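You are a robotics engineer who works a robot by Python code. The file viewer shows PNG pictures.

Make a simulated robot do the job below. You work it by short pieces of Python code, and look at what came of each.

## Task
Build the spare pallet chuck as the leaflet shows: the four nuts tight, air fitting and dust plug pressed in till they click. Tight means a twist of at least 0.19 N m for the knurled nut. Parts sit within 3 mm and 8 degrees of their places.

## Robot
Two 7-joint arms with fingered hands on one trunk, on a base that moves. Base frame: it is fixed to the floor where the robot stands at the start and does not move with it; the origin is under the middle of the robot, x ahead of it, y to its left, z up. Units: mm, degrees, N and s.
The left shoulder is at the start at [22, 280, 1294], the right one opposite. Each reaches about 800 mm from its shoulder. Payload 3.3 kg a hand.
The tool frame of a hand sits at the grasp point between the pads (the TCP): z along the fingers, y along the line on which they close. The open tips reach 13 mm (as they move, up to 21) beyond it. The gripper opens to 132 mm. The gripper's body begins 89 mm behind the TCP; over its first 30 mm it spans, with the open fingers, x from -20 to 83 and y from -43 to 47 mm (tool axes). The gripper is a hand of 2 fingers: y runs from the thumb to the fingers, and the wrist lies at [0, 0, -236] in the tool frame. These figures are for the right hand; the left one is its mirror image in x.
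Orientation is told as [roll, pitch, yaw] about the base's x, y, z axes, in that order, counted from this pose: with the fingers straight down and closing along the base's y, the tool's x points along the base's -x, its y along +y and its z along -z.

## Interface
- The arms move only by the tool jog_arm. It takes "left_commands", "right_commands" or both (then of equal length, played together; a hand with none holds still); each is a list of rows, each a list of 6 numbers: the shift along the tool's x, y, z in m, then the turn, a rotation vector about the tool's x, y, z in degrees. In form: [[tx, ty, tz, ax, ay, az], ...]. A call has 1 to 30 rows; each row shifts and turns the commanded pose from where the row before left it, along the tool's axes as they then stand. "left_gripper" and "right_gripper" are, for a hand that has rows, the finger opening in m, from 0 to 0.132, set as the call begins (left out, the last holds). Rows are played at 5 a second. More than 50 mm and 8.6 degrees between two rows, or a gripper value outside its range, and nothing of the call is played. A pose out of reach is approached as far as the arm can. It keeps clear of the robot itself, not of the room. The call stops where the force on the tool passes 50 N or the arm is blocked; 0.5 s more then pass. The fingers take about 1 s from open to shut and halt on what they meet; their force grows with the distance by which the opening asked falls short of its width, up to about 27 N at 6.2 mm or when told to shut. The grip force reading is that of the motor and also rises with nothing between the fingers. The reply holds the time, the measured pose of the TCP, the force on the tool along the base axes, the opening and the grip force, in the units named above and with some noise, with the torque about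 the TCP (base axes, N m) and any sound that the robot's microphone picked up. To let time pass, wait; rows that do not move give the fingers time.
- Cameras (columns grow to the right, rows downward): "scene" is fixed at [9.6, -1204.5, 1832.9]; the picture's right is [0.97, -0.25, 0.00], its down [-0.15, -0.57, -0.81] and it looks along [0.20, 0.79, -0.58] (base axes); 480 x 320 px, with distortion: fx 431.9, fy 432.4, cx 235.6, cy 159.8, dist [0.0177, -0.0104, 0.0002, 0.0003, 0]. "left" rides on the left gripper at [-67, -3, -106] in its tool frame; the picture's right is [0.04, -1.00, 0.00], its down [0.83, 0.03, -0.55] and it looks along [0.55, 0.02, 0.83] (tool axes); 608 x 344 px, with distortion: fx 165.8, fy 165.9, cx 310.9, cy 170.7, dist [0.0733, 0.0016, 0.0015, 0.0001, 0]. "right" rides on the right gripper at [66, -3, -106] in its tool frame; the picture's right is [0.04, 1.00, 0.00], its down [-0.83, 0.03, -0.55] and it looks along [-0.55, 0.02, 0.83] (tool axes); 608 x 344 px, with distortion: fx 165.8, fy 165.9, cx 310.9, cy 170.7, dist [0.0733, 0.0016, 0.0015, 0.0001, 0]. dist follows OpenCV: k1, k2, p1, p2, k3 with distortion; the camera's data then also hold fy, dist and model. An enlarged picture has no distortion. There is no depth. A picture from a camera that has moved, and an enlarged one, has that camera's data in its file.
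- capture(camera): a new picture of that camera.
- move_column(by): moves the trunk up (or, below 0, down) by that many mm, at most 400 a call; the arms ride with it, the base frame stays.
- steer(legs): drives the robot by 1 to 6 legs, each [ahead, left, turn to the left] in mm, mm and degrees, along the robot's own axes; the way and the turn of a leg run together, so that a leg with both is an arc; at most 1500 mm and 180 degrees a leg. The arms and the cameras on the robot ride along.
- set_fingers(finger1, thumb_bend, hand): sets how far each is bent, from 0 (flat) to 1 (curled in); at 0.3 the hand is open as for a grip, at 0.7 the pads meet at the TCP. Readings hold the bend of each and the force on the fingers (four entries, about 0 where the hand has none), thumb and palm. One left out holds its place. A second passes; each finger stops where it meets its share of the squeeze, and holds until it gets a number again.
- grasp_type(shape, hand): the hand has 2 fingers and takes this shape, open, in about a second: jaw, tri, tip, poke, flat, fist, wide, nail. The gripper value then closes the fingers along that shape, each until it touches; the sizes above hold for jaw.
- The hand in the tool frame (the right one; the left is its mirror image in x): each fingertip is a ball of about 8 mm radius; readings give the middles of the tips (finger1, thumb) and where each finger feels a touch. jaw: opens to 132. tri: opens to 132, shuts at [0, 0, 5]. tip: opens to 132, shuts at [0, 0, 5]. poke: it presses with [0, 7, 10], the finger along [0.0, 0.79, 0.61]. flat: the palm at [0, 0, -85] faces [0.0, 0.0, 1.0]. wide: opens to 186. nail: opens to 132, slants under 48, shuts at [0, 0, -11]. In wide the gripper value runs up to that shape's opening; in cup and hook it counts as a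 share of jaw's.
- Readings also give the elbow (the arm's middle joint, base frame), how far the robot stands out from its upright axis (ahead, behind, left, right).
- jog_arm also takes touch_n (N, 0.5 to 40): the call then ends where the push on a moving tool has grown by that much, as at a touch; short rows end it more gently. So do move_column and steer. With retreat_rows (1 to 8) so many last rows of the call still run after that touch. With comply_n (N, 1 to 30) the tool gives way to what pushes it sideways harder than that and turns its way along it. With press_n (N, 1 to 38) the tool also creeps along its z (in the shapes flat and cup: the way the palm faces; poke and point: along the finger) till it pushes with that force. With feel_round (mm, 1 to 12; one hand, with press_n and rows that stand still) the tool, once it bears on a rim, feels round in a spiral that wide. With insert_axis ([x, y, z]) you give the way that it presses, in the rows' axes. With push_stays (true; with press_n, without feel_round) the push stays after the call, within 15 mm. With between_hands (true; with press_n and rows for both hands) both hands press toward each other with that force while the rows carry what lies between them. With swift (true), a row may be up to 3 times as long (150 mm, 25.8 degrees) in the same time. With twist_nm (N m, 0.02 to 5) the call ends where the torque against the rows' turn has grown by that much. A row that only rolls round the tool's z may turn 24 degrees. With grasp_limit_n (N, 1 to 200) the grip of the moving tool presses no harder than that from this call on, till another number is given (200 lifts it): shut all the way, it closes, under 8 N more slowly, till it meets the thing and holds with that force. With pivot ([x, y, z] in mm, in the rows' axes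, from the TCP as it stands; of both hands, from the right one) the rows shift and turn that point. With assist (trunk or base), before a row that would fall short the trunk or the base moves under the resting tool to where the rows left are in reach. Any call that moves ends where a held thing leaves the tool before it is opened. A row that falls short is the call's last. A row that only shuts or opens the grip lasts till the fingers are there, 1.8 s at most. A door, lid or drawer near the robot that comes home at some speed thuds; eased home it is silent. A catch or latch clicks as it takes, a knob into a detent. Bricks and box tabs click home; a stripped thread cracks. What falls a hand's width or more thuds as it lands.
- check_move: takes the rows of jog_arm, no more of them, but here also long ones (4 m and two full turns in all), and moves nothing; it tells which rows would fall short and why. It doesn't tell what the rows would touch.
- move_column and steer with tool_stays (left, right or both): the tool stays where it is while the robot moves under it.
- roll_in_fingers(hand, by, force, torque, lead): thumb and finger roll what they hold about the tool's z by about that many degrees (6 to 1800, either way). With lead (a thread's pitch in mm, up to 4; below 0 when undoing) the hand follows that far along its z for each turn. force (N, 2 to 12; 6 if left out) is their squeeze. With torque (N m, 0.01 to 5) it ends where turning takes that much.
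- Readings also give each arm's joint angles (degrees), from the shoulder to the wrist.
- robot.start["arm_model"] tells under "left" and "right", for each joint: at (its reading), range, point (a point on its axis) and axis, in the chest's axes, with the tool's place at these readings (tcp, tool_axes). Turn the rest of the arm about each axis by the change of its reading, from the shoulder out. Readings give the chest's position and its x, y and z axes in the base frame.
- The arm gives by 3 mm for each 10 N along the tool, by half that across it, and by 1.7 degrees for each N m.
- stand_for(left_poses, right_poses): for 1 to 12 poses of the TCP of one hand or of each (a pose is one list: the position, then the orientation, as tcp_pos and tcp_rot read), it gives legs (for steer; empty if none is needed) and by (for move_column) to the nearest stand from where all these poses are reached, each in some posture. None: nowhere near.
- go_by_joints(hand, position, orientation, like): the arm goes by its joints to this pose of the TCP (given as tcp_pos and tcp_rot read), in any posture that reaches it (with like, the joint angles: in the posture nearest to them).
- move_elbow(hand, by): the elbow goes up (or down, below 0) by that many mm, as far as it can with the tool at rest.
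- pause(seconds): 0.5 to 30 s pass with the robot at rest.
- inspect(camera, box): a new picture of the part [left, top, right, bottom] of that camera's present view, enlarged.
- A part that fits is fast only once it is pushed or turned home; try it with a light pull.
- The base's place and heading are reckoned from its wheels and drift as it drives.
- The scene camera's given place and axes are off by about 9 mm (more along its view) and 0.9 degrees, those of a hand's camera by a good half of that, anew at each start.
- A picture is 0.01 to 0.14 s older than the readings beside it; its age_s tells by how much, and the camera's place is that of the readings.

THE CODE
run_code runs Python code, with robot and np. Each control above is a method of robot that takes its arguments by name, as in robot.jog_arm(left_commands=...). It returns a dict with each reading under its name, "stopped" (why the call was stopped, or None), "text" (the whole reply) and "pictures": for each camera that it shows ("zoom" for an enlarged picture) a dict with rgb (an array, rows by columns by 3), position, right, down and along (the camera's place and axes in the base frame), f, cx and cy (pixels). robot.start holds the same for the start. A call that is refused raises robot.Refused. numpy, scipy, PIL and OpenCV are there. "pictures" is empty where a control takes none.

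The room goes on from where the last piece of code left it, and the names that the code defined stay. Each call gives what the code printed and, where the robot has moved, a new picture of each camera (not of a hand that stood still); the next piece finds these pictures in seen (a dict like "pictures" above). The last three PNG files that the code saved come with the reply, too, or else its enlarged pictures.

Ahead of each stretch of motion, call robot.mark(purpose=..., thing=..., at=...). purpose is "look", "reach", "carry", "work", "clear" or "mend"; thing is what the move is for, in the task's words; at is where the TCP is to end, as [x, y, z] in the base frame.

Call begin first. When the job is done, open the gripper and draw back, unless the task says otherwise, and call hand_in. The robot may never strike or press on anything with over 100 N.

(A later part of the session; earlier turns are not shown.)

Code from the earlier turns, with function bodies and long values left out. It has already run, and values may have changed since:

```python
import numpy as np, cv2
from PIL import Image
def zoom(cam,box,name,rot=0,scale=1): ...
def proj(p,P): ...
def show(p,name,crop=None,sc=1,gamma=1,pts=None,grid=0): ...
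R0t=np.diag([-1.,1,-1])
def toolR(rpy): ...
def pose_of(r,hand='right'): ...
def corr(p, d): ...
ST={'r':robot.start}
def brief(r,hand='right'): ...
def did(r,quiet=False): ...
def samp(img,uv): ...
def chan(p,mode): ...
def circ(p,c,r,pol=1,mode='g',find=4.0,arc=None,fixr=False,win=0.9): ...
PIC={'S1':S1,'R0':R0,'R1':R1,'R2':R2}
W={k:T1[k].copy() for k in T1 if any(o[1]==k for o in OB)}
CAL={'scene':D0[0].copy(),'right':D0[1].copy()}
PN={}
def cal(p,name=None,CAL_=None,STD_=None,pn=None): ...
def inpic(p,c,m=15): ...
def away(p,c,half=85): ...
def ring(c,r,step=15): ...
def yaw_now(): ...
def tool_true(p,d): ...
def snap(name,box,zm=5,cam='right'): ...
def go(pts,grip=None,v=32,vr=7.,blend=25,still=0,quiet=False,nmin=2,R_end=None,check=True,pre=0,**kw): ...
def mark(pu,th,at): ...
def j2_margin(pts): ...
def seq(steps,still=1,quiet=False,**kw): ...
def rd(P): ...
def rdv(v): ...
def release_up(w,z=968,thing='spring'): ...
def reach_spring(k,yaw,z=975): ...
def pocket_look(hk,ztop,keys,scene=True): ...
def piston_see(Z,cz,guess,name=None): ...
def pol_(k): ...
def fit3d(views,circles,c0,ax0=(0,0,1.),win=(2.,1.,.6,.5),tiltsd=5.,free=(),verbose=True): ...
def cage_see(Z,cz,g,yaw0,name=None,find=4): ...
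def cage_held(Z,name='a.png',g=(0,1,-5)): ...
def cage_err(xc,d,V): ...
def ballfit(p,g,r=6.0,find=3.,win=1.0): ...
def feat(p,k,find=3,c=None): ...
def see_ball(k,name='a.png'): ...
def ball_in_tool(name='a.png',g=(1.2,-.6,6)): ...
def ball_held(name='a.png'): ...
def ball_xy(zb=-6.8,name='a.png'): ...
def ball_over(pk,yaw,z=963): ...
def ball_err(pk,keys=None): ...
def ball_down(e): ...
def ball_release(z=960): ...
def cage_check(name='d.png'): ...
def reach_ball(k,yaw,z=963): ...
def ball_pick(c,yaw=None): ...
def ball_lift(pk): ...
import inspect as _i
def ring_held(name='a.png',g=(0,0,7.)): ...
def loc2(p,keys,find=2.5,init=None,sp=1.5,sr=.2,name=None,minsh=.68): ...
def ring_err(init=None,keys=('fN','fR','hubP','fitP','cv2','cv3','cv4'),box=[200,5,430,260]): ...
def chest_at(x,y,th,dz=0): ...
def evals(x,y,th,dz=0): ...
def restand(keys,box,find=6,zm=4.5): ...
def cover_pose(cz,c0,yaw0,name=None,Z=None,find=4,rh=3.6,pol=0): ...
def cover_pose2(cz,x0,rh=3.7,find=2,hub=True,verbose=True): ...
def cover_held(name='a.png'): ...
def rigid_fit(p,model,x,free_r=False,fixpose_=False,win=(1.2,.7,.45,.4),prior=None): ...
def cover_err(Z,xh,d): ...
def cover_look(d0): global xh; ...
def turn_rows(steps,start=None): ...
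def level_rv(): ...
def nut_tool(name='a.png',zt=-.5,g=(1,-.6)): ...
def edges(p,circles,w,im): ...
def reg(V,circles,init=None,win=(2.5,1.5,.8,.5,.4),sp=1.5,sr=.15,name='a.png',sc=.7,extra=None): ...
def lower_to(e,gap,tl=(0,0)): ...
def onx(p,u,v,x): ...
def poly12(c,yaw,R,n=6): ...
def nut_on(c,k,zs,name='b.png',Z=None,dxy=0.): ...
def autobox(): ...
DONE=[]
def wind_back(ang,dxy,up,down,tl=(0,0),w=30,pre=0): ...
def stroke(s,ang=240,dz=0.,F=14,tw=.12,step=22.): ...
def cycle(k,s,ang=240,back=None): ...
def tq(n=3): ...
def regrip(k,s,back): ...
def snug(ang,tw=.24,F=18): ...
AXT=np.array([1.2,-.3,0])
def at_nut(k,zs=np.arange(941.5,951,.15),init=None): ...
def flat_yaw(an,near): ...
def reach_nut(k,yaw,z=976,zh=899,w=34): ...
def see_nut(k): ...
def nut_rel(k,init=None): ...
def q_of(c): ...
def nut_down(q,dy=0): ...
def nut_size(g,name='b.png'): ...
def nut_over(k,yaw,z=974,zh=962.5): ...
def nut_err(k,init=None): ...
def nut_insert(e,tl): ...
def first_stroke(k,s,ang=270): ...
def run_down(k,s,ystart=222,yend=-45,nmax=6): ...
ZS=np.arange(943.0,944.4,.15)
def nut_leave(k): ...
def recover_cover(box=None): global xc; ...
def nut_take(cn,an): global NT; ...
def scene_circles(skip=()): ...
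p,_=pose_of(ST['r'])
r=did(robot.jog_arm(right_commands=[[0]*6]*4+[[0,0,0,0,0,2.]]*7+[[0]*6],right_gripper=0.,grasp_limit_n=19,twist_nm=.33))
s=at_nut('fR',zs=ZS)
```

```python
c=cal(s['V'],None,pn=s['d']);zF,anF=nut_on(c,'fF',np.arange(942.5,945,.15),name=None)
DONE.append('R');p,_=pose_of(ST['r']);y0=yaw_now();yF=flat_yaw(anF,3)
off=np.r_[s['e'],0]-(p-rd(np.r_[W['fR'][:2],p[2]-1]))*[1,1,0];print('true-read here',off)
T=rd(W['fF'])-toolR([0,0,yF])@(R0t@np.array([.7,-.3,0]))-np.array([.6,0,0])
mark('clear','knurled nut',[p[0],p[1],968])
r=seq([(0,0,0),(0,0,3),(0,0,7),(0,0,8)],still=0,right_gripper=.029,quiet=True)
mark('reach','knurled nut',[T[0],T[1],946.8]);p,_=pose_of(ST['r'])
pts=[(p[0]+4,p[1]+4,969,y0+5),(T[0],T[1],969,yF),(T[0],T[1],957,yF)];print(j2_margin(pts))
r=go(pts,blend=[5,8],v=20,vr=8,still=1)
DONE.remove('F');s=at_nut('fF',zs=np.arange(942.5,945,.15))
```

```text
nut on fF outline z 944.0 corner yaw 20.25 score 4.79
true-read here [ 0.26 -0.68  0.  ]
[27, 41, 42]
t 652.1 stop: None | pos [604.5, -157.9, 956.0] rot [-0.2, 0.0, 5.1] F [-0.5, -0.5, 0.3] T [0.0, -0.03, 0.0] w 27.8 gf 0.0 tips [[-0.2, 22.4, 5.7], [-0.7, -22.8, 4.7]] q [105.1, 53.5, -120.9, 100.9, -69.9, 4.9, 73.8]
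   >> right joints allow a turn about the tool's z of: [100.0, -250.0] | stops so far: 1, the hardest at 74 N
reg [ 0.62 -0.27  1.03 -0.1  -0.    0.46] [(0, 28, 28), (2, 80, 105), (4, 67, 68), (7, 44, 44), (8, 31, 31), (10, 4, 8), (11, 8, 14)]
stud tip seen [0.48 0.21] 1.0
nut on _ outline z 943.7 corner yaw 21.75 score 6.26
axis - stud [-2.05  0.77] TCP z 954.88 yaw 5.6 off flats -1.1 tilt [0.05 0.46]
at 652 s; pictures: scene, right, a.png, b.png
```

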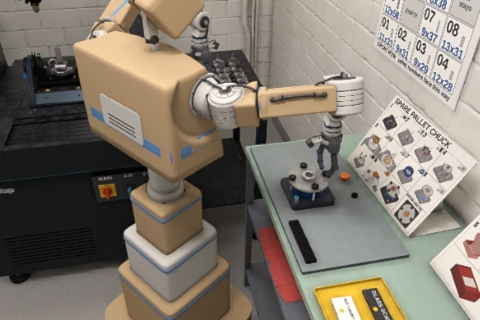

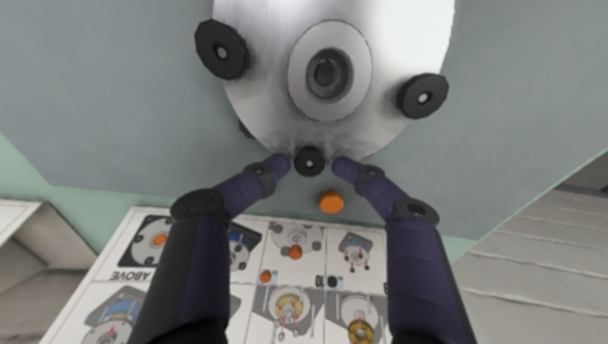

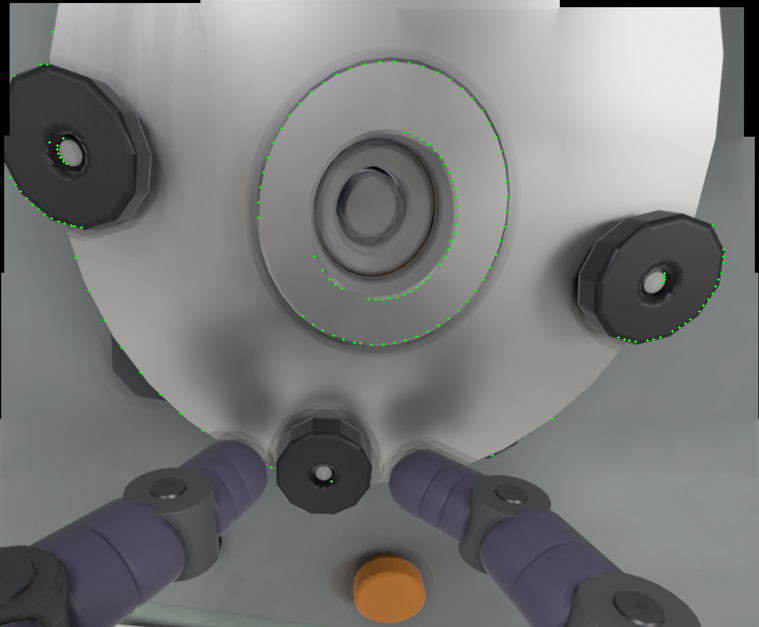

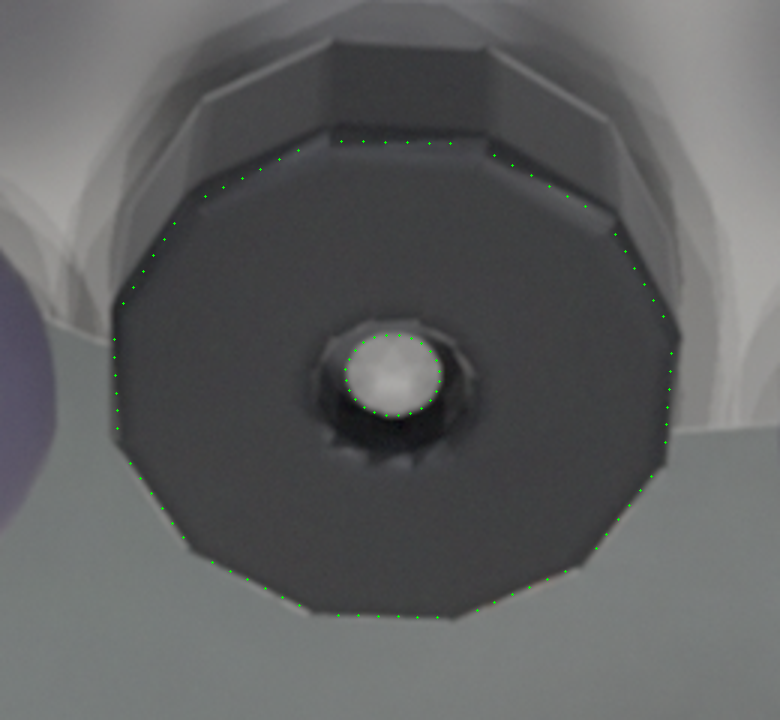

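```python
def nut_angle(c,k,z=943.6,name=None):
    """turn of the twelve-sided outline, with its place free"""
    im=chan(c,'lin');ce=np.r_[W[k][:2],z];best=None
    def score(ce,a,R=12.35):
        P=poly12(ce,a,R,10);nr=np.repeat(np.c_[np.cos(np.radians(a+15+30*np.arange(12))),np.sin(np.radians(a+15+30*np.arange(12))),np.zeros(12)],10,0)
        vd=P-c['position'];s_=(vd*nr).sum(1)/np.linalg.norm(vd,axis=1);P=P+np.where(s_<0,-8.,0)[:,None]*[0,0,1.];m=np.abs(s_)>.05
        uv=proj(c,P);h_,w_=im.shape[:2];m&=(uv[:,0]>8)&(uv[:,0]<w_-8)&(uv[:,1]>8)&(uv[:,1]<h_-8)
        g=samp(im,proj(c,(P+nr*.2)[m]))-samp(im,proj(c,(P-nr*.2)[m]));return np.mean(np.sign(g)*np.sqrt(np.abs(g))),P[m]
    cand=[(score(ce+[dx,dy,0],a)[0],dx,dy,a) for dx in np.arange(-1.2,1.21,.3) for dy in np.arange(-1.2,1.21,.3) for a in np.arange(0,30,2.)]
    _,dx,dy,a=max(cand)
    from scipy.optimize import minimize
    o=minimize(lambda x:-score(ce+[x[0],x[1],0],x[2]*5,x[3])[0],[dx,dy,a/5,12.35],method='Nelder-Mead',options=dict(initial_simplex=np.array([dx,dy,a/5,12.35])+np.vstack([np.zeros(4),np.eye(4)*.15])));x=o.x
    print(k,'corner yaw',round(x[2]*5%30,2),'shift',x[:2],'R',round(x[3],2),'score',round(-o.fun,2))
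    uv=proj(c,ce)[0];return x[2]*5%30,show(c,'t.png',crop=[uv[0]-160,uv[1]-160,uv[0]+160,uv[1]+160],sc=1.2,gamma=.6,pts=proj(c,score(ce+[x[0],x[1],0],x[2]*5,x[3])[1]))
def strip(ims,name):
    im=Image.new('RGB',(sum(i.width for i in ims),max(i.height for i in ims)));x=0
    for i in ims: im.paste(i,(x,0));x+=i.width
    im.save(name)
V=snap(None,[180,0,470,200],6);c=cal(V,None,pn=s['d']);ims=[nut_angle(c,k)[1] for k in ('fF','fL','fR')]
ims.append(nut_angle(cal(PIC['R11'],None,pn=PN['R11']),'fF')[1]);strip(ims,'a.png')
zoom('scene',[285,160,335,200],'b.png',scale=2)
```

```text
fF corner yaw 20.99 shift [0.28 0.18] R 12.37 score 5.05
fL corner yaw 6.62 shift [0.39 0.17] R 12.42 score 6.65
fR corner yaw 7.66 shift [0.1  0.23] R 12.45 score 6.27
fF corner yaw 11.16 shift [-0.11  0.04] R 12.36 score 4.83
at 652 s; pictures: t.png, a.png, b.png
```

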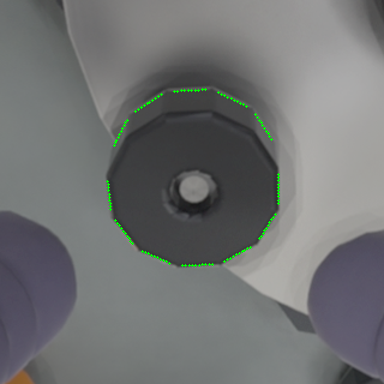

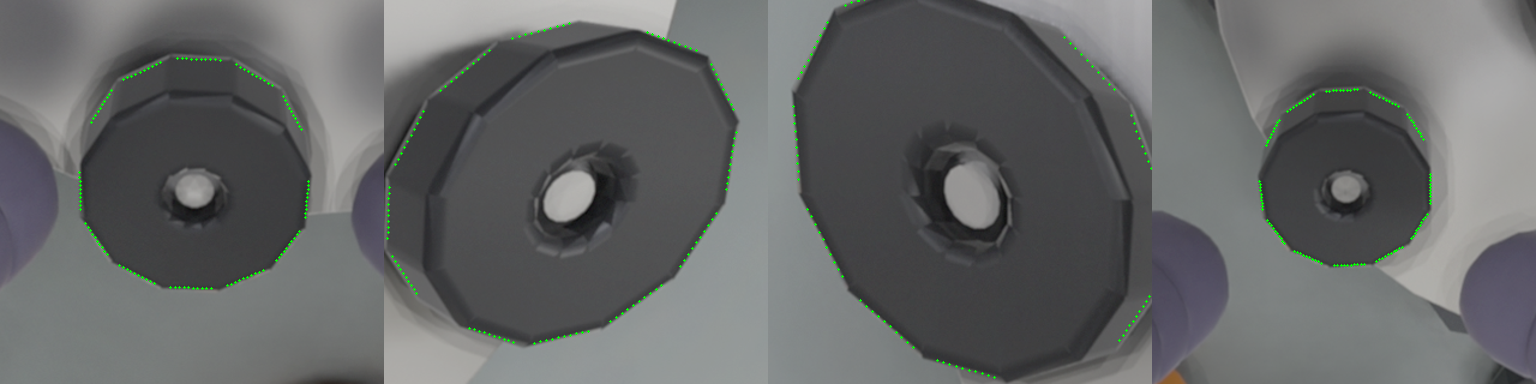

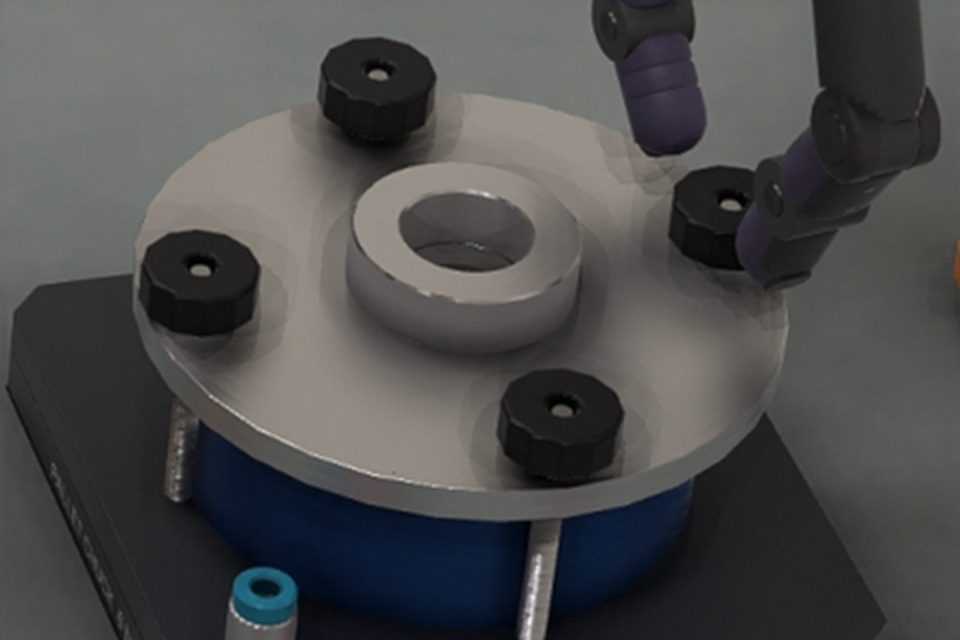

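```python
Rr=toolR([0,0,s['yaw']])@R0t;dxy=np.r_[-s['e'],0]+Rr@np.array([.5,0,0]);dz=945.8-s['z'];dv=rdv(dxy)
r=seq([(dv[0]*.5,dv[1]*.5,dz*.15),(dv[0]*.4,dv[1]*.4,dz*.3),(dv[0]*.1,dv[1]*.1,dz*.35),(0,0,dz*.2)],still=0);print(r['right_finger forces'])
s=at_nut('fF',zs=ZS)
q=Rr.T@np.r_[s['e'],0];print('axis-stud in aligned frame',q)
mark('work','knurled nut',pose_of(ST['r'])[0])
if abs(q[0]-.5)>.55 or abs(q[1])>1: r=did(robot.jog_arm(right_commands=[[(q[0]-.5)/1000,-q[1]/1000,0,0,0,0]]))
r=did(robot.jog_arm(right_commands=[[0]*6]*4+[[0,0,0,0,0,2.]]*16+[[0]*6],right_gripper=0.,grasp_limit_n=19,twist_nm=.33));print(r['right_finger forces'],r.get('right_touch'))
T=tq(2);s=at_nut('fF',zs=ZS)
```

```text
t 653.3 stop: None | pos [606.5, -158.2, 946.4] rot [-0.3, 0.1, 5.1] F [0.7, 0.1, 0.1] T [0.01, -0.01, -0.01] w 27.8 gf 0.1 tips [[-0.2, 22.4, 5.7], [-0.7, -22.8, 4.7]] q [103.6, 53.1, -121.1, 99.6, -68.7, 4.3, 73.0]
   >> right joints allow a turn about the tool's z of: [100.0, -250.0] | stops so far: 1, the hardest at 74 N
[0.0, 0.0, 0.1, 0.1, 0.0, 0.1]
reg [ 0.55  0.14  0.91 -0.12  0.05  0.35] [(0, 23, 23), (2, 84, 105), (4, 79, 79), (7, 38, 40), (8, 28, 28), (10, 3, 6), (11, 12, 17)]
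stud tip seen [0.46 0.13] 1.0
nut on _ outline z 943.75 corner yaw 22.5 score 6.59
axis - stud [0.22 0.41] TCP z 945.58 yaw 5.5 off flats -2.0 tilt [0.16 0.55]
axis-stud in aligned frame [0.26 0.38 0.  ]
t 659.3 stop: None | pos [607.5, -159.3, 947.6] rot [-0.2, 0.0, -26.2] F [-0.2, -1.2, -0.2] T [-0.02, 0.02, 0.21] w 17.8 gf 19.0 tips [[-0.2, 17.0, 4.6], [-0.9, -17.4, 5.1]] q [100.6, 54.0, -116.1, 99.0, -71.7, 3.0, 103.2]
   >> right joints allow a turn about the tool's z of: [70.0, -280.0] | stops so far: 1, the hardest at 74 N
[18.1, 0.0, 0.1, 0.1, 19.2, 0.0] [[-1.1, 12.2, 4.8], [1.6, -12.5, 5.0]]
torque z [0.19 0.21] mean [-0.01  0.01  0.2 ] force [ 0.66 -1.31 -0.1 ]
reg [ 1.19 -1.88  1.22  0.08  0.1   0.39] [(0, 26, 26), (2, 57, 84), (3, 0, 11), (4, 62, 62), (5, 1, 1), (7, 15, 15), (8, 52, 52), (10, 3, 6), (11, 19, 19)]
stud tip seen [ 0.37 -0.06] 1.0
nut on _ outline z 943.45 corner yaw 21.0 score 5.71
axis - stud [ 0.4  -0.41] TCP z 945.65 yaw -25.7 off flats -1.7 tilt [0.13 0.49]
at 660 s; pictures: scene, right, a.png, b.png
```

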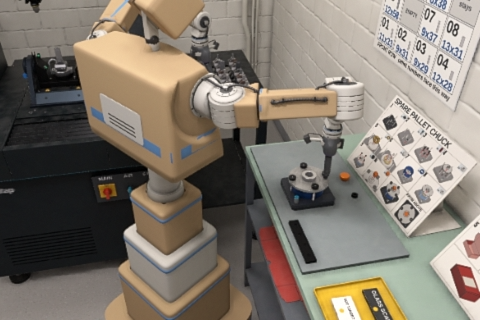

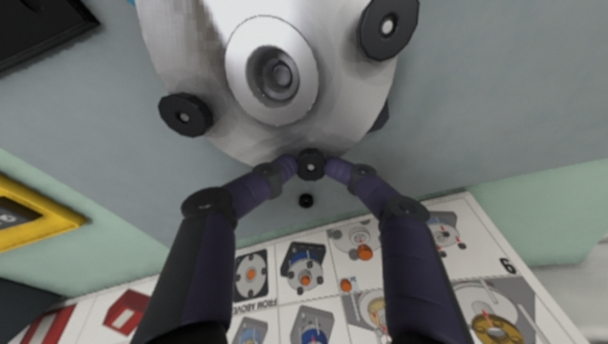

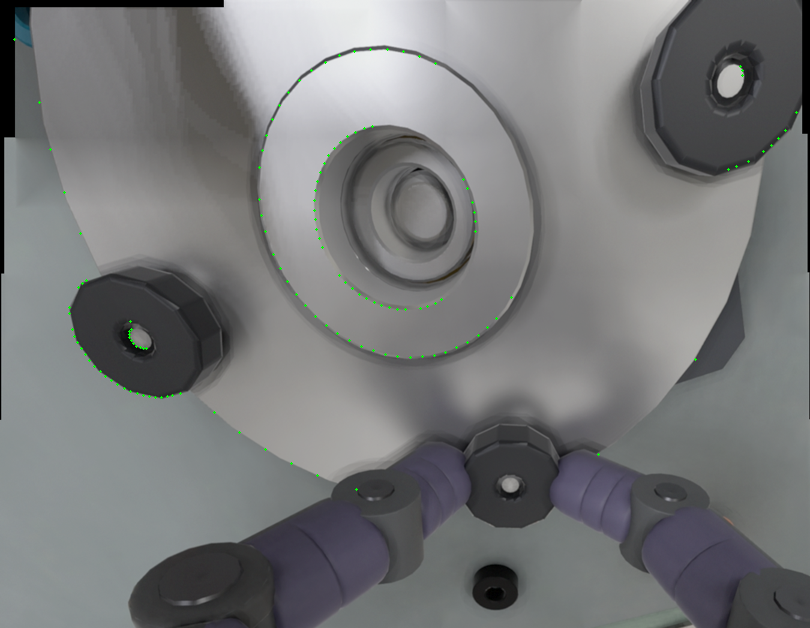

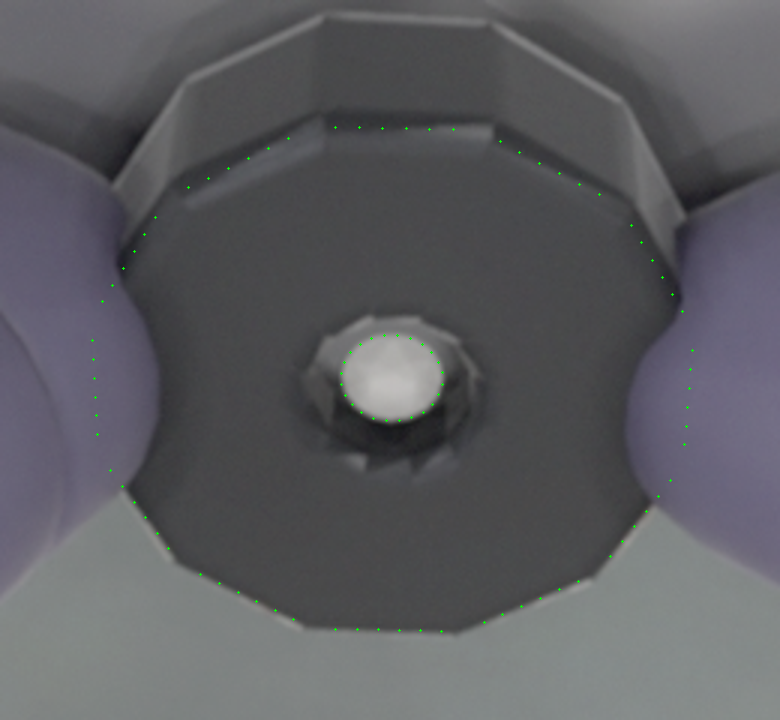

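```python
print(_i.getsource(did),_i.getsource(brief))
r=snug(7,tw=.2,F=20);T=tq(2);s=at_nut('fF',zs=ZS)
```

```text
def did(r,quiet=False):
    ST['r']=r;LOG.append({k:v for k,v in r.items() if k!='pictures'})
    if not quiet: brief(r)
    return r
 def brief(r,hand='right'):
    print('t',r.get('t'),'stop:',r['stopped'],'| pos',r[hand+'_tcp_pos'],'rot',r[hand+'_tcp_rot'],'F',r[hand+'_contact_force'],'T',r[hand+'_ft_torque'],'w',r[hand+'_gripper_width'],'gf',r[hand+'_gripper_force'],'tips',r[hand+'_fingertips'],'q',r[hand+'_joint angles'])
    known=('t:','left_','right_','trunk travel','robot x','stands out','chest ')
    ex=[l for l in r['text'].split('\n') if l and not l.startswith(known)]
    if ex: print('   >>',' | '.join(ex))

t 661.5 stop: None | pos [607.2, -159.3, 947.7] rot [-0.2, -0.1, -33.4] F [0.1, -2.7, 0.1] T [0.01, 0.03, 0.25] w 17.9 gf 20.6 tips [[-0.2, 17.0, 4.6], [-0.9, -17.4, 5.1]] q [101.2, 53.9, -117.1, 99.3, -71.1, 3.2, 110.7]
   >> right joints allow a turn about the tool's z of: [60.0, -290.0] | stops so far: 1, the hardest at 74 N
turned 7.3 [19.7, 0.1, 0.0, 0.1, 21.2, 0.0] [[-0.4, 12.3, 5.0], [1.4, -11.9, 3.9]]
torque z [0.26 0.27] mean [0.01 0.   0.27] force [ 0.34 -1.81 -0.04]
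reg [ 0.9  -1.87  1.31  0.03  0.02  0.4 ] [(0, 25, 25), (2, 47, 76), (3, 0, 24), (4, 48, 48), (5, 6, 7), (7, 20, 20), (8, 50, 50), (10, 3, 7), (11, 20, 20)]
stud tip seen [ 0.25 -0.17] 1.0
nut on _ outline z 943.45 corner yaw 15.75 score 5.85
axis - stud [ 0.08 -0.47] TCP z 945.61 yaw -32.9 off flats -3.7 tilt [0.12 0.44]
at 662 s; pictures: scene, right, a.png, b.png
```

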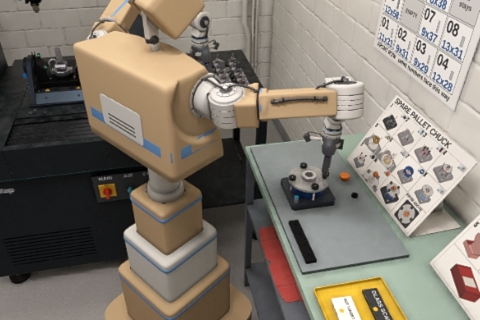

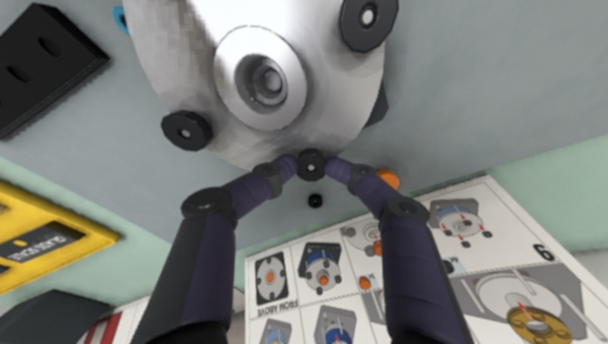

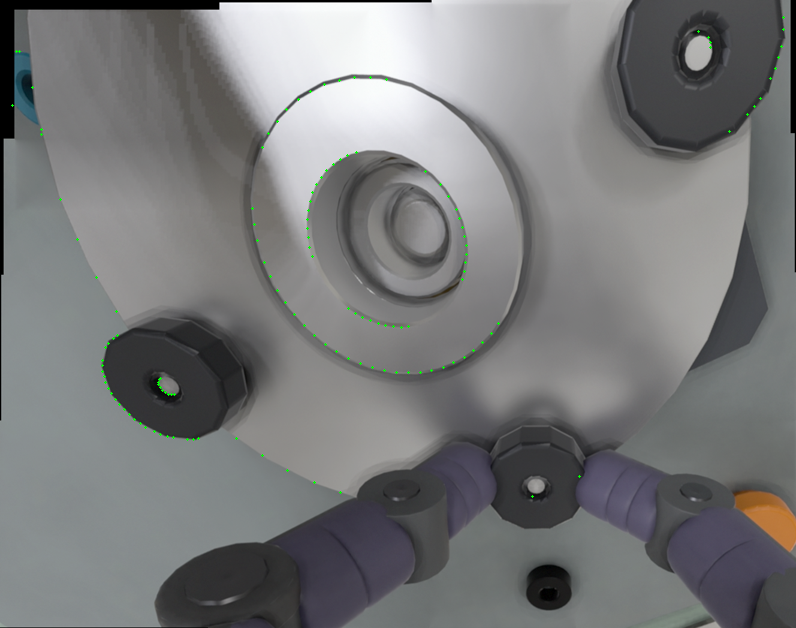

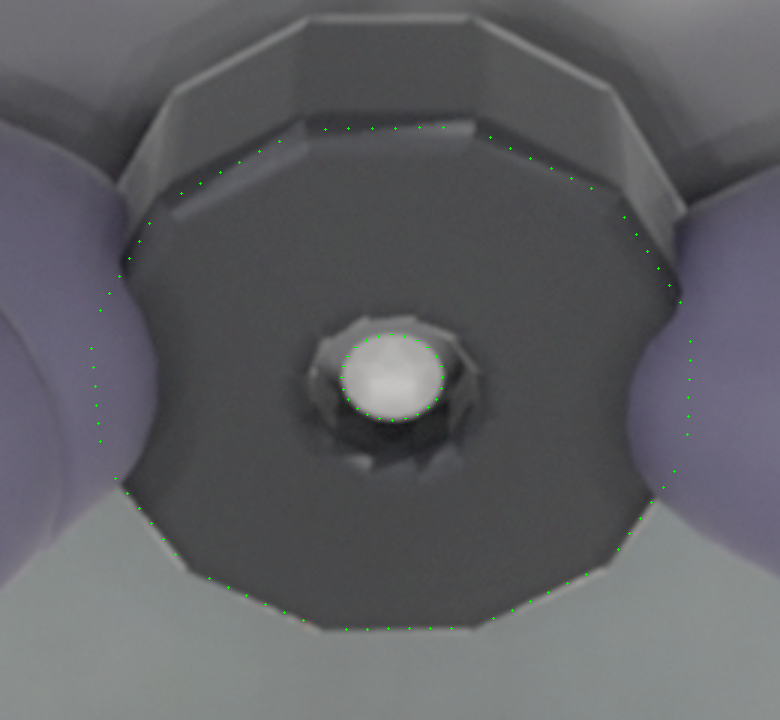

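```python
r=snug(6,tw=.16,F=21);T=tq(2);s=at_nut('fF',zs=ZS)
Zf=snap(None,[262,125,363,200],6);print(nut_angle(cal(Zf,None,pn=s['d']),'fF')[0])
```

```text
t 663.3 stop: None | pos [607.6, -159.5, 947.6] rot [-0.2, -0.1, -39.1] F [-1.7, -0.3, -0.3] T [0.03, 0.05, 0.33] w 18.3 gf 21.3 tips [[-0.2, 17.0, 4.6], [0.4, -17.2, 4.0]] q [100.6, 54.0, -116.2, 98.9, -71.6, 3.0, 116.0]
   >> right joints allow a turn about the tool's z of: [60.0, -290.0] | stops so far: 1, the hardest at 74 N
turned 5.7 [21.6, 0.0, 0.0, 0.0, 22.7, 0.0] [[-1.5, 12.3, 4.6], [1.4, -11.8, 4.2]]
torque z [0.27 0.24] mean [0.02 0.01 0.26] force [-1.66 -0.62  0.02]
reg [ 0.92 -1.77  1.68 -0.13  0.17  0.46] [(0, 23, 23), (2, 48, 66), (3, 27, 33), (4, 39, 54), (5, 21, 27), (7, 15, 15), (8, 49, 49), (10, 4, 7), (11, 16, 19)]
stud tip seen [-0.1 -0.2] 1.0
nut on _ outline z 943.45 corner yaw 13.5 score 5.48
axis - stud [ 0.89 -0.94] TCP z 945.09 yaw -38.7 off flats -7.2 tilt [0.39 0.45]
fF corner yaw 12.26 shift [-0.33 -0.02] R 12.25 score 4.16
12.259401866002547
at 664 s; pictures: scene, right, a.png, b.png, t.png
```

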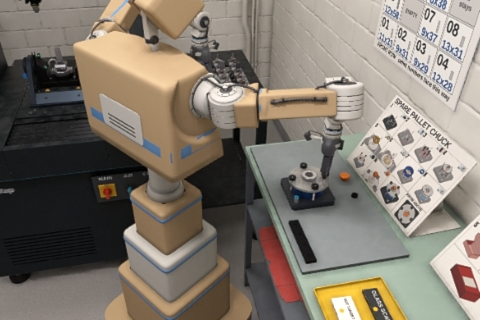

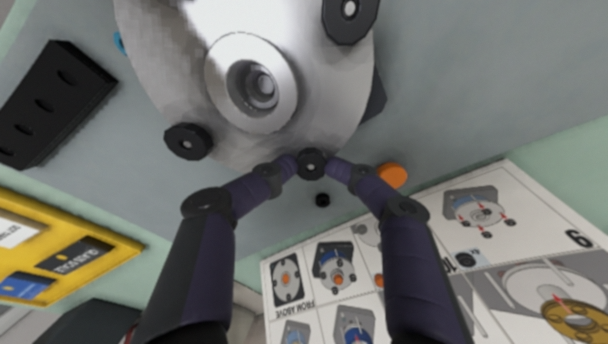

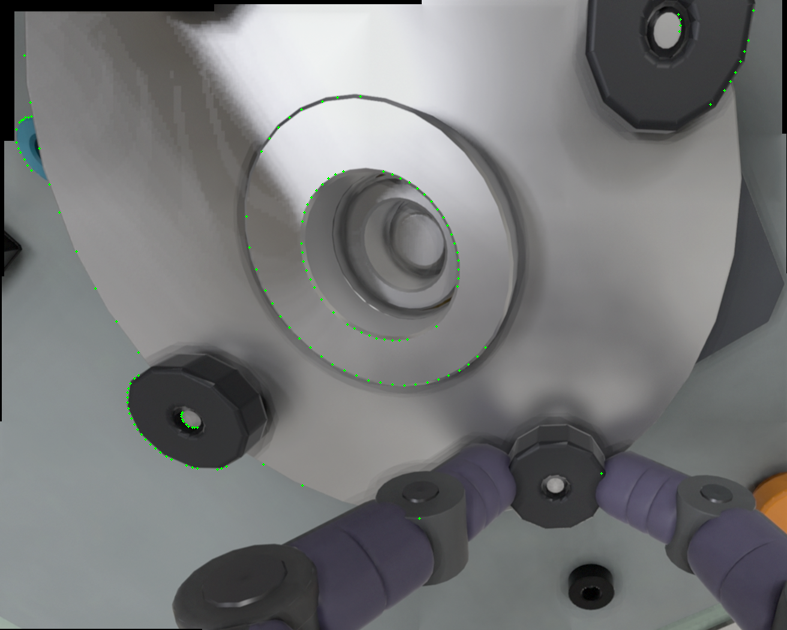

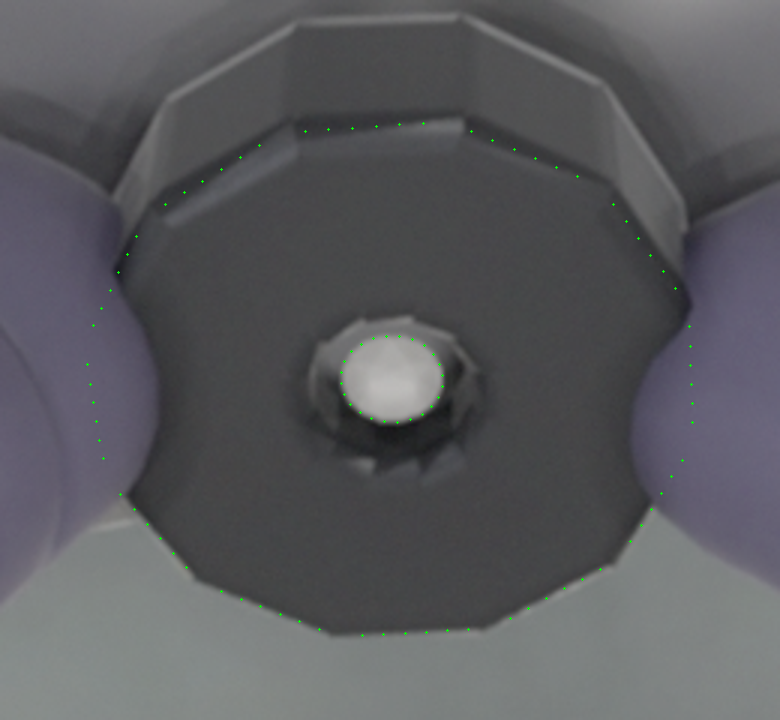

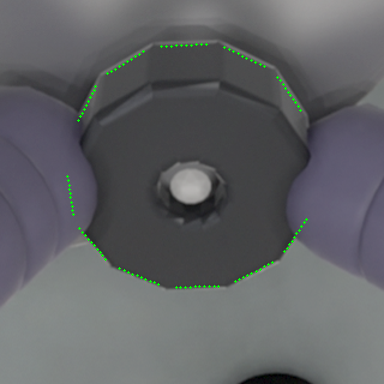

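```python
import glob
fs=sorted(glob.glob('*_zoom.png'),key=lambda f:int(f.split('_')[0]));print(len(fs),fs[:3],fs[-3:])
if fs: print(Image.open(fs[-1]).info)
```

```text
0 [] []
at 664 s; pictures: none, as the robot has not moved
```

```python
def hop(k0,k1,yaw):
    if k0[1] not in DONE: DONE.append(k0[1])
    p,_=pose_of(ST['r']);y0=yaw_now();T=rd(W[k1])-toolR([0,0,yaw])@(R0t@np.array([.7,-.3,0]))-np.array([.3,0,0])
    mark('clear','knurled nut',[p[0],p[1],968])
    r=seq([(0,0,0),(0,0,3),(0,0,7),(0,0,8)],still=0,right_gripper=.028,quiet=True)
    mark('reach','knurled nut',[T[0],T[1],946.8]);p,_=pose_of(ST['r']);u=(T-p)[:2];u*=6/np.linalg.norm(u)
    pts=[(p[0]+u[0],p[1]+u[1],969,y0+np.sign(yaw-y0)*4),(T[0],T[1],969,yaw),(T[0],T[1],957,yaw)];mg=j2_margin(pts);print(mg);assert min(mg)>=14
    r=go(pts,blend=[5,8],v=22,vr=8,still=1)
    DONE.remove(k1[1]);return at_nut(k1,zs=np.arange(942.5,945,.15))
def all_angles(d,ks=('fF','fL','fN','fR'),box=None):
    V=snap(None,box or autobox(),6);c=cal(V,None,pn=d);strip([nut_angle(c,k)[1] for k in ks if inpic(c,W[k])],'c.png');return V
s=hop('fF','fN',28.5)
V=all_angles(s['d'])
```

```text
[41, 40, 40]
t 668.6 stop: None | pos [489.8, -153.7, 958.2] rot [-0.1, 0.1, 28.2] F [0.0, -0.6, 0.2] T [0.01, -0.02, 0.02] w 27.5 gf 0.0 tips [[-0.2, 22.3, 4.5], [-0.4, -21.6, 4.5]] q [104.4, 55.0, -118.1, 131.6, -72.4, -4.9, 78.5]
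   >> right joints allow a turn about the tool's z of: [90.0, -250.0] | stops so far: 1, the hardest at 74 N
reg [ 0.3  -0.1   1.23 -0.25 -0.2   0.1 ] [(0, 40, 40), (1, 26, 26), (2, 59, 59), (3, 45, 51), (4, 38, 38), (5, 3, 3), (6, 25, 25), (7, 15, 15), (8, 60, 60), (9, 1, 5), (10, 3, 5), (11, 2, 16)]
stud tip seen [1.23 1.21] 1.0
nut on _ outline z 944.9 corner yaw 20.25 score 2.58
axis - stud [-0.57 -0.4 ] TCP z 956.82 yaw 28.5 off flats -6.7 tilt [0.31 0.17]
fF corner yaw 12.37 shift [-0.11 -0.02] R 12.56 score 3.82
fL corner yaw 6.47 shift [1.16 0.37] R 12.48 score 3.81
fN corner yaw 13.64 shift [1.04 1.14] R 12.46 score 5.54
fR corner yaw 6.34 shift [0.43 0.64] R 12.49 score 3.4
at 669 s; pictures: scene, right, b.png, t.png, c.png
```

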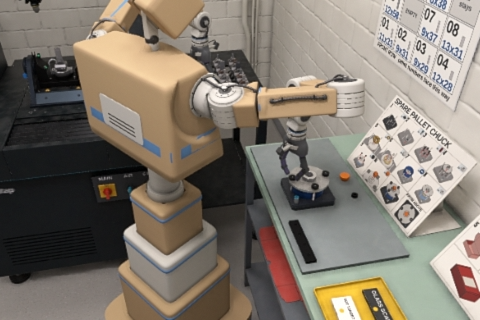

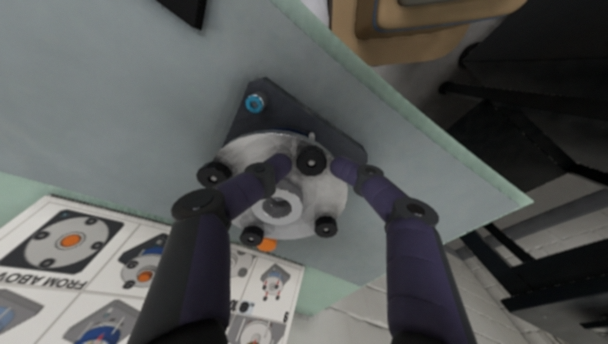

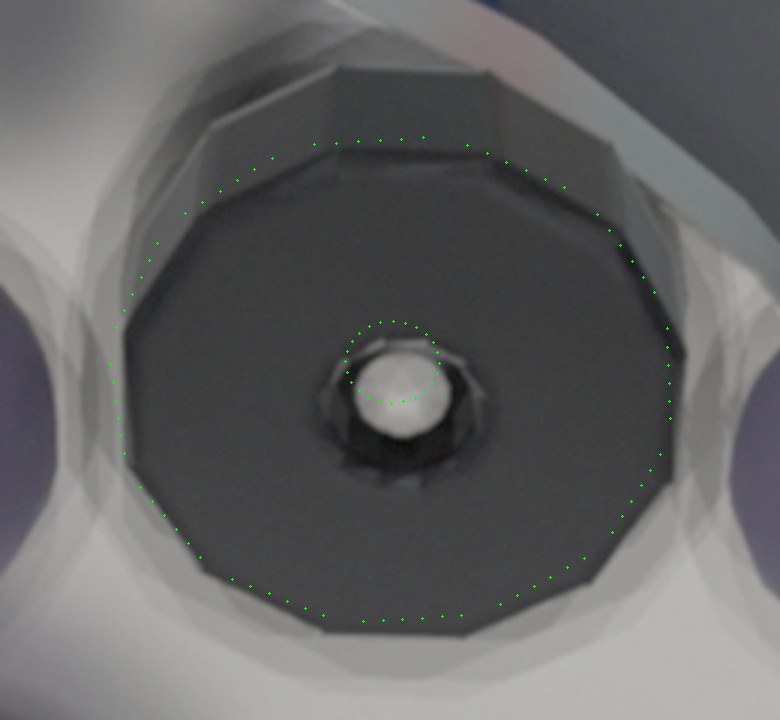

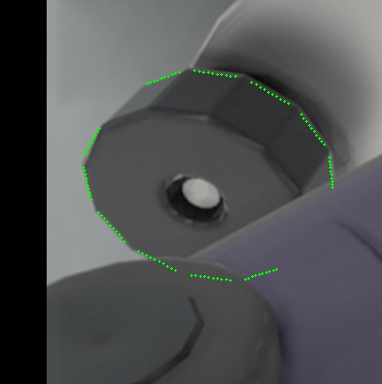

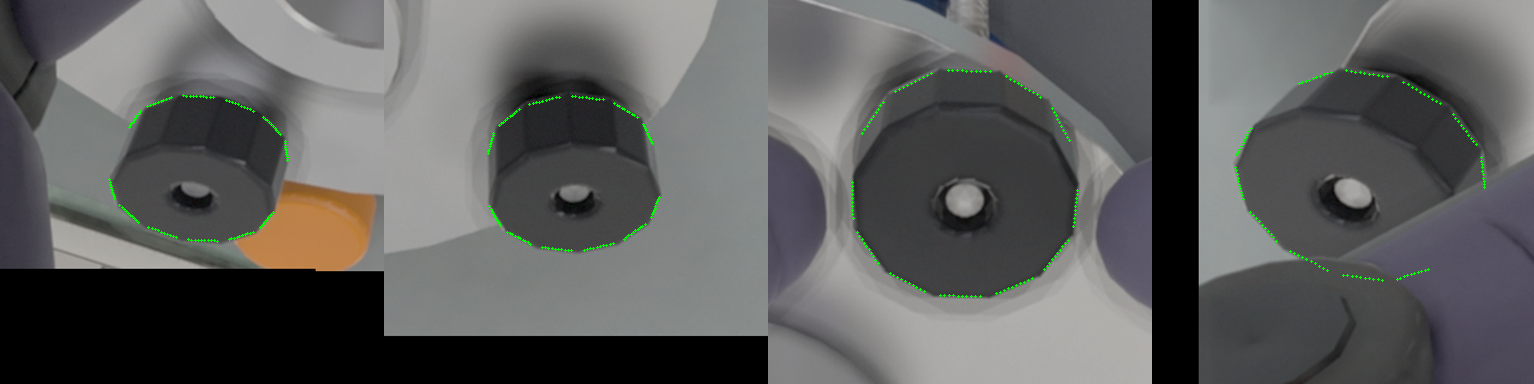

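```python
import linecache
def at_nut(k,zs=np.arange(941.5,951,.15),init=None):
    V=snap(None,autobox(),5);d=reg(V,scene_circles(tuple(DONE)+(k[1],)),init,sc=.6);t,R=tool_true(V,d);Rr=R@R0t;a=t+Rr@AXT
    Z=snap(None,[262,135,363,192],6);c=cal(Z,None,pn=d)
    cc,_,_,sh=circ(c,W[k],2.03,-1,'g',find=2.2,arc=away(c,W[k],105),fixr=True,win=.4)
    ok=sh>.6 and np.linalg.norm(cc-W[k])<2.6;S=cc if ok else W[k];print('stud tip seen',(cc-W[k])[:2],round(sh,2))
    W['_']=S;z,an=nut_on(c,'_',zs);del W['_'];yw=np.degrees(np.arctan2(Rr[1,0],Rr[0,0]))
    print('axis - stud',(a-S)[:2],'TCP z',round(a[2],2),'yaw',round(yw,1),'off flats',round((yw-an)%30-15,1),'tilt',np.degrees(Rr[:2,2]));return dict(e=(a-S)[:2],z=a[2],zn=z,an=an,yaw=yw,tl=np.degrees(Rr[:2,2]),V=V,d=d)
def retighten(k,s,n=14,tw=.31):
    Rr=toolR([0,0,s['yaw']])@R0t;dxy=np.r_[-s['e'],0]+Rr@np.array([.5,0,0]);dz=945.9-s['z'];dv=rdv(dxy)
    r=seq([(dv[0]*.5,dv[1]*.5,dz*.15),(dv[0]*.4,dv[1]*.4,dz*.3),(dv[0]*.1,dv[1]*.1,dz*.35),(0,0,dz*.2)],still=0);print(r['right_finger forces'])
    s=at_nut(k,zs=ZS);a0=s['an'];q=Rr.T@np.r_[s['e'],0];print('axis-stud in aligned frame',q)
    mark('work','knurled nut',pose_of(ST['r'])[0])
    if abs(q[0]-.5)>.6 or abs(q[1])>1: r=did(robot.jog_arm(right_commands=[[(q[0]-.5)/1000,-q[1]/1000,0,0,0,0]]))
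    y0=yaw_now();r=did(robot.jog_arm(right_commands=[[0]*6]*4+[[0,0,0,0,0,2.]]*n+[[0]*6],right_gripper=0.,grasp_limit_n=19,twist_nm=tw));print('wrist turned',y0-yaw_now(),r['right_finger forces'],r.get('right_touch'))
    T=tq(2);s=at_nut(k,zs=ZS);print('nut angle',a0,'->',s['an']);return r,s
s=at_nut('fN',zs=ZS)
r,s=retighten('fN',s)
```

```text
reg [ 0.28 -0.08  1.23 -0.26 -0.21  0.1 ] [(0, 39, 39), (1, 26, 26), (2, 59, 59), (3, 44, 51), (4, 38, 38), (5, 3, 3), (6, 24, 24), (7, 15, 15), (8, 60, 60), (9, 0, 5), (10, 3, 5), (11, 2, 17)]
stud tip seen [1.24 1.22] 1.0
nut on _ outline z 943.75 corner yaw 15.0 score 6.86
axis - stud [-1.8  -1.62] TCP z 956.84 yaw 28.5 off flats -1.5 tilt [0.32 0.17]
t 669.7 stop: None | pos [490.7, -150.7, 946.5] rot [0.0, 0.1, 28.0] F [0.1, 1.1, -0.3] T [0.0, 0.0, 0.0] w 27.5 gf 0.1 tips [[-0.2, 22.3, 4.5], [-0.4, -21.6, 4.5]] q [102.3, 54.4, -118.4, 129.7, -71.1, -6.5, 77.3]
   >> right joints allow a turn about the tool's z of: [90.0, -250.0] | stops so far: 1, the hardest at 74 N
[0.0, 0.0, 0.0, 0.1, 0.0, 0.0]
reg [-0.99  1.34  0.86 -0.31 -0.31  0.07] [(0, 38, 38), (1, 24, 24), (2, 60, 60), (3, 46, 51), (4, 42, 42), (6, 13, 13), (7, 12, 12), (8, 55, 55), (9, 3, 4), (10, 4, 5), (11, 3, 19)]
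stud tip seen [1.3  1.31] 1.0
nut on _ outline z 943.9 corner yaw 13.5 score 7.44
axis - stud [0.33 0.83] TCP z 946.16 yaw 28.4 off flats -0.1 tilt [0.47 0.02]
axis-stud in aligned frame [0.69 0.57 0.  ]
t 676.1 stop: stopped in row 17 (right hand): the torque grew by the amount asked; the commanded pose is now the measured one | pos [491.9, -151.2, 946.7] rot [-0.1, 0.2, 5.8] F [1.9, -0.9, -1.2] T [-0.01, 0.0, 0.31] w 19.2 gf 18.9 tips [[-0.1, 15.8, 5.2], [0.2, -18.2, 3.9]] q [101.0, 54.7, -116.7, 129.6, -72.3, -6.5, 99.6]
   >> right joints allow a turn about the tool's z of: [70.0, -270.0] | stops so far: 1, the hardest at 74 N | stopped in row 17 (right hand): the torque grew by the amount asked; the commanded pose is now the measured one
wrist turned 22.2 [20.2, 0.0, 0.1, 0.0, 22.0, 0.0] [[-1.1, 11.9, 5.6], [1.6, -11.7, 3.8]]
torque z [0.3  0.28] mean [-0.01 -0.02  0.29] force [ 1.8  -1.57 -0.18]
reg [ 0.09  0.15  0.42 -0.36  0.04  0.55] [(0, 27, 27), (1, 21, 21), (2, 64, 64), (3, 43, 51), (4, 37, 37), (5, 54, 54), (6, 53, 53), (7, 5, 5), (9, 2, 4), (11, 2, 5)]
stud tip seen [1.33 0.7 ] 1.0
nut on _ outline z 943.75 corner yaw 14.25 score 6.03
axis - stud [0.09 0.19] TCP z 946.02 yaw 6.4 off flats 7.1 tilt [0.5  0.51]
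nut angle 13.5 -> 14.25
at 677 s; pictures: scene, right, a.png, b.png
```

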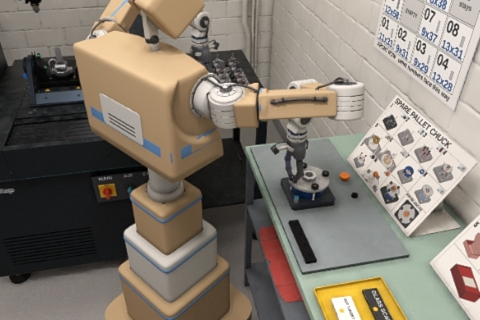

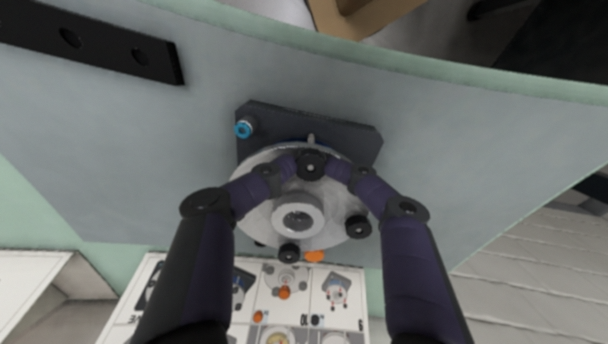

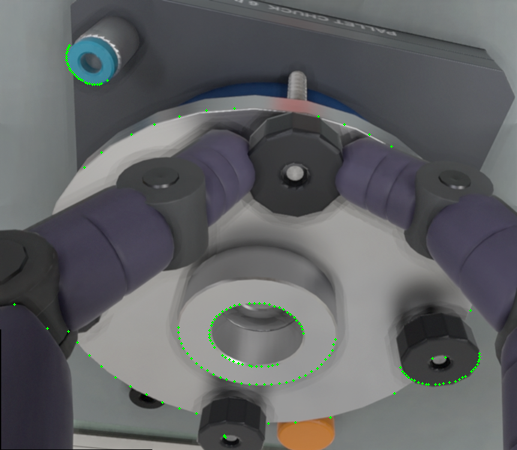

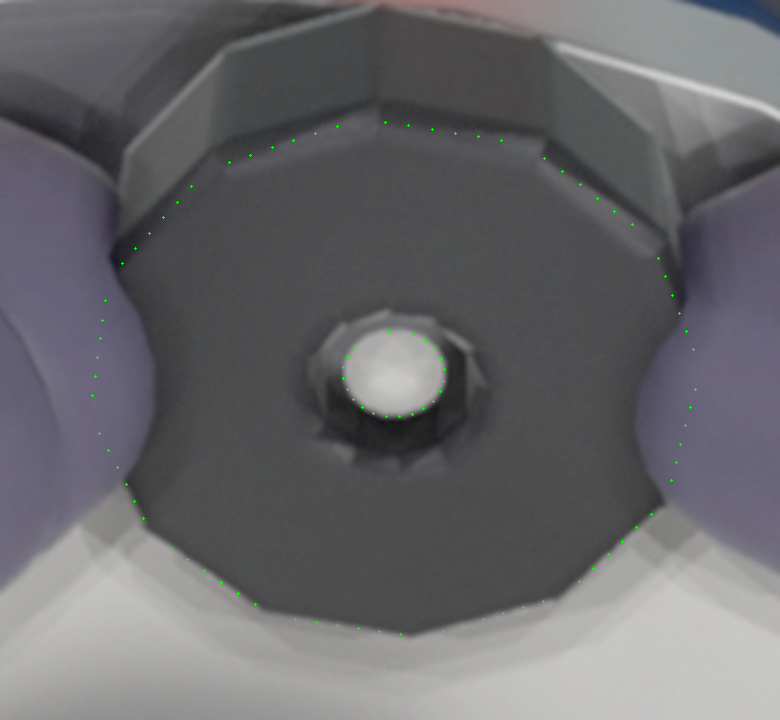

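```python
DONE.append('N');p,_=pose_of(ST['r']);y0=yaw_now();mark('clear','knurled nut',[p[0],p[1],968])
r=seq([(0,0,0),(0,0,3),(0,0,7),(0,0,8)],still=0,right_gripper=.028,quiet=True)
print([ (k,np.round(v,1)) for k,v in W.items() if 'pl' in k])
kp=[k for k in W if k.startswith('plug')][0];g=rd(W[kp]);T=g-toolR([0,0,3])@np.array([-.7,-.4,0])
mark('reach','dust plug',[T[0],T[1],881]);p,_=pose_of(ST['r'])
pts=[(p[0]+10,p[1]+2,972,y0),(T[0],T[1],972,3),(T[0],T[1],903,3)];mg=j2_margin(pts);print(mg);assert min(mg)>=14
r=go(pts,grip=44,blend=[8,28],v=26,still=1)
Z=snap(None,[255,100,370,200],6);cz=corr(Z,CAL['right']);show(Z,'a.png',gamma=.8,sc=1.4,pts=proj(cz,ring(g,15.5)),grid=50)
zoom('scene',[328,160,360,192],'b.png',scale=2)
```

```text
[('plug', array([ 709.5, -112.9,  878.5]))]
[40, 63, 66]
t 682.6 stop: None | pos [709.0, -115.6, 904.9] rot [-0.1, 0.0, 2.9] F [-0.3, -1.0, -0.1] T [0.02, -0.03, -0.03] w 44.5 gf 0.1 tips [[0.2, 30.7, 5.4], [-0.3, -29.8, 3.3]] q [92.2, 30.9, -126.7, 51.4, -61.5, 22.5, 55.8]
   >> right joints allow a turn about the tool's z of: [150.0, -240.0] | stops so far: 1, the hardest at 74 N
at 683 s; pictures: scene, right, a.png, b.png
```

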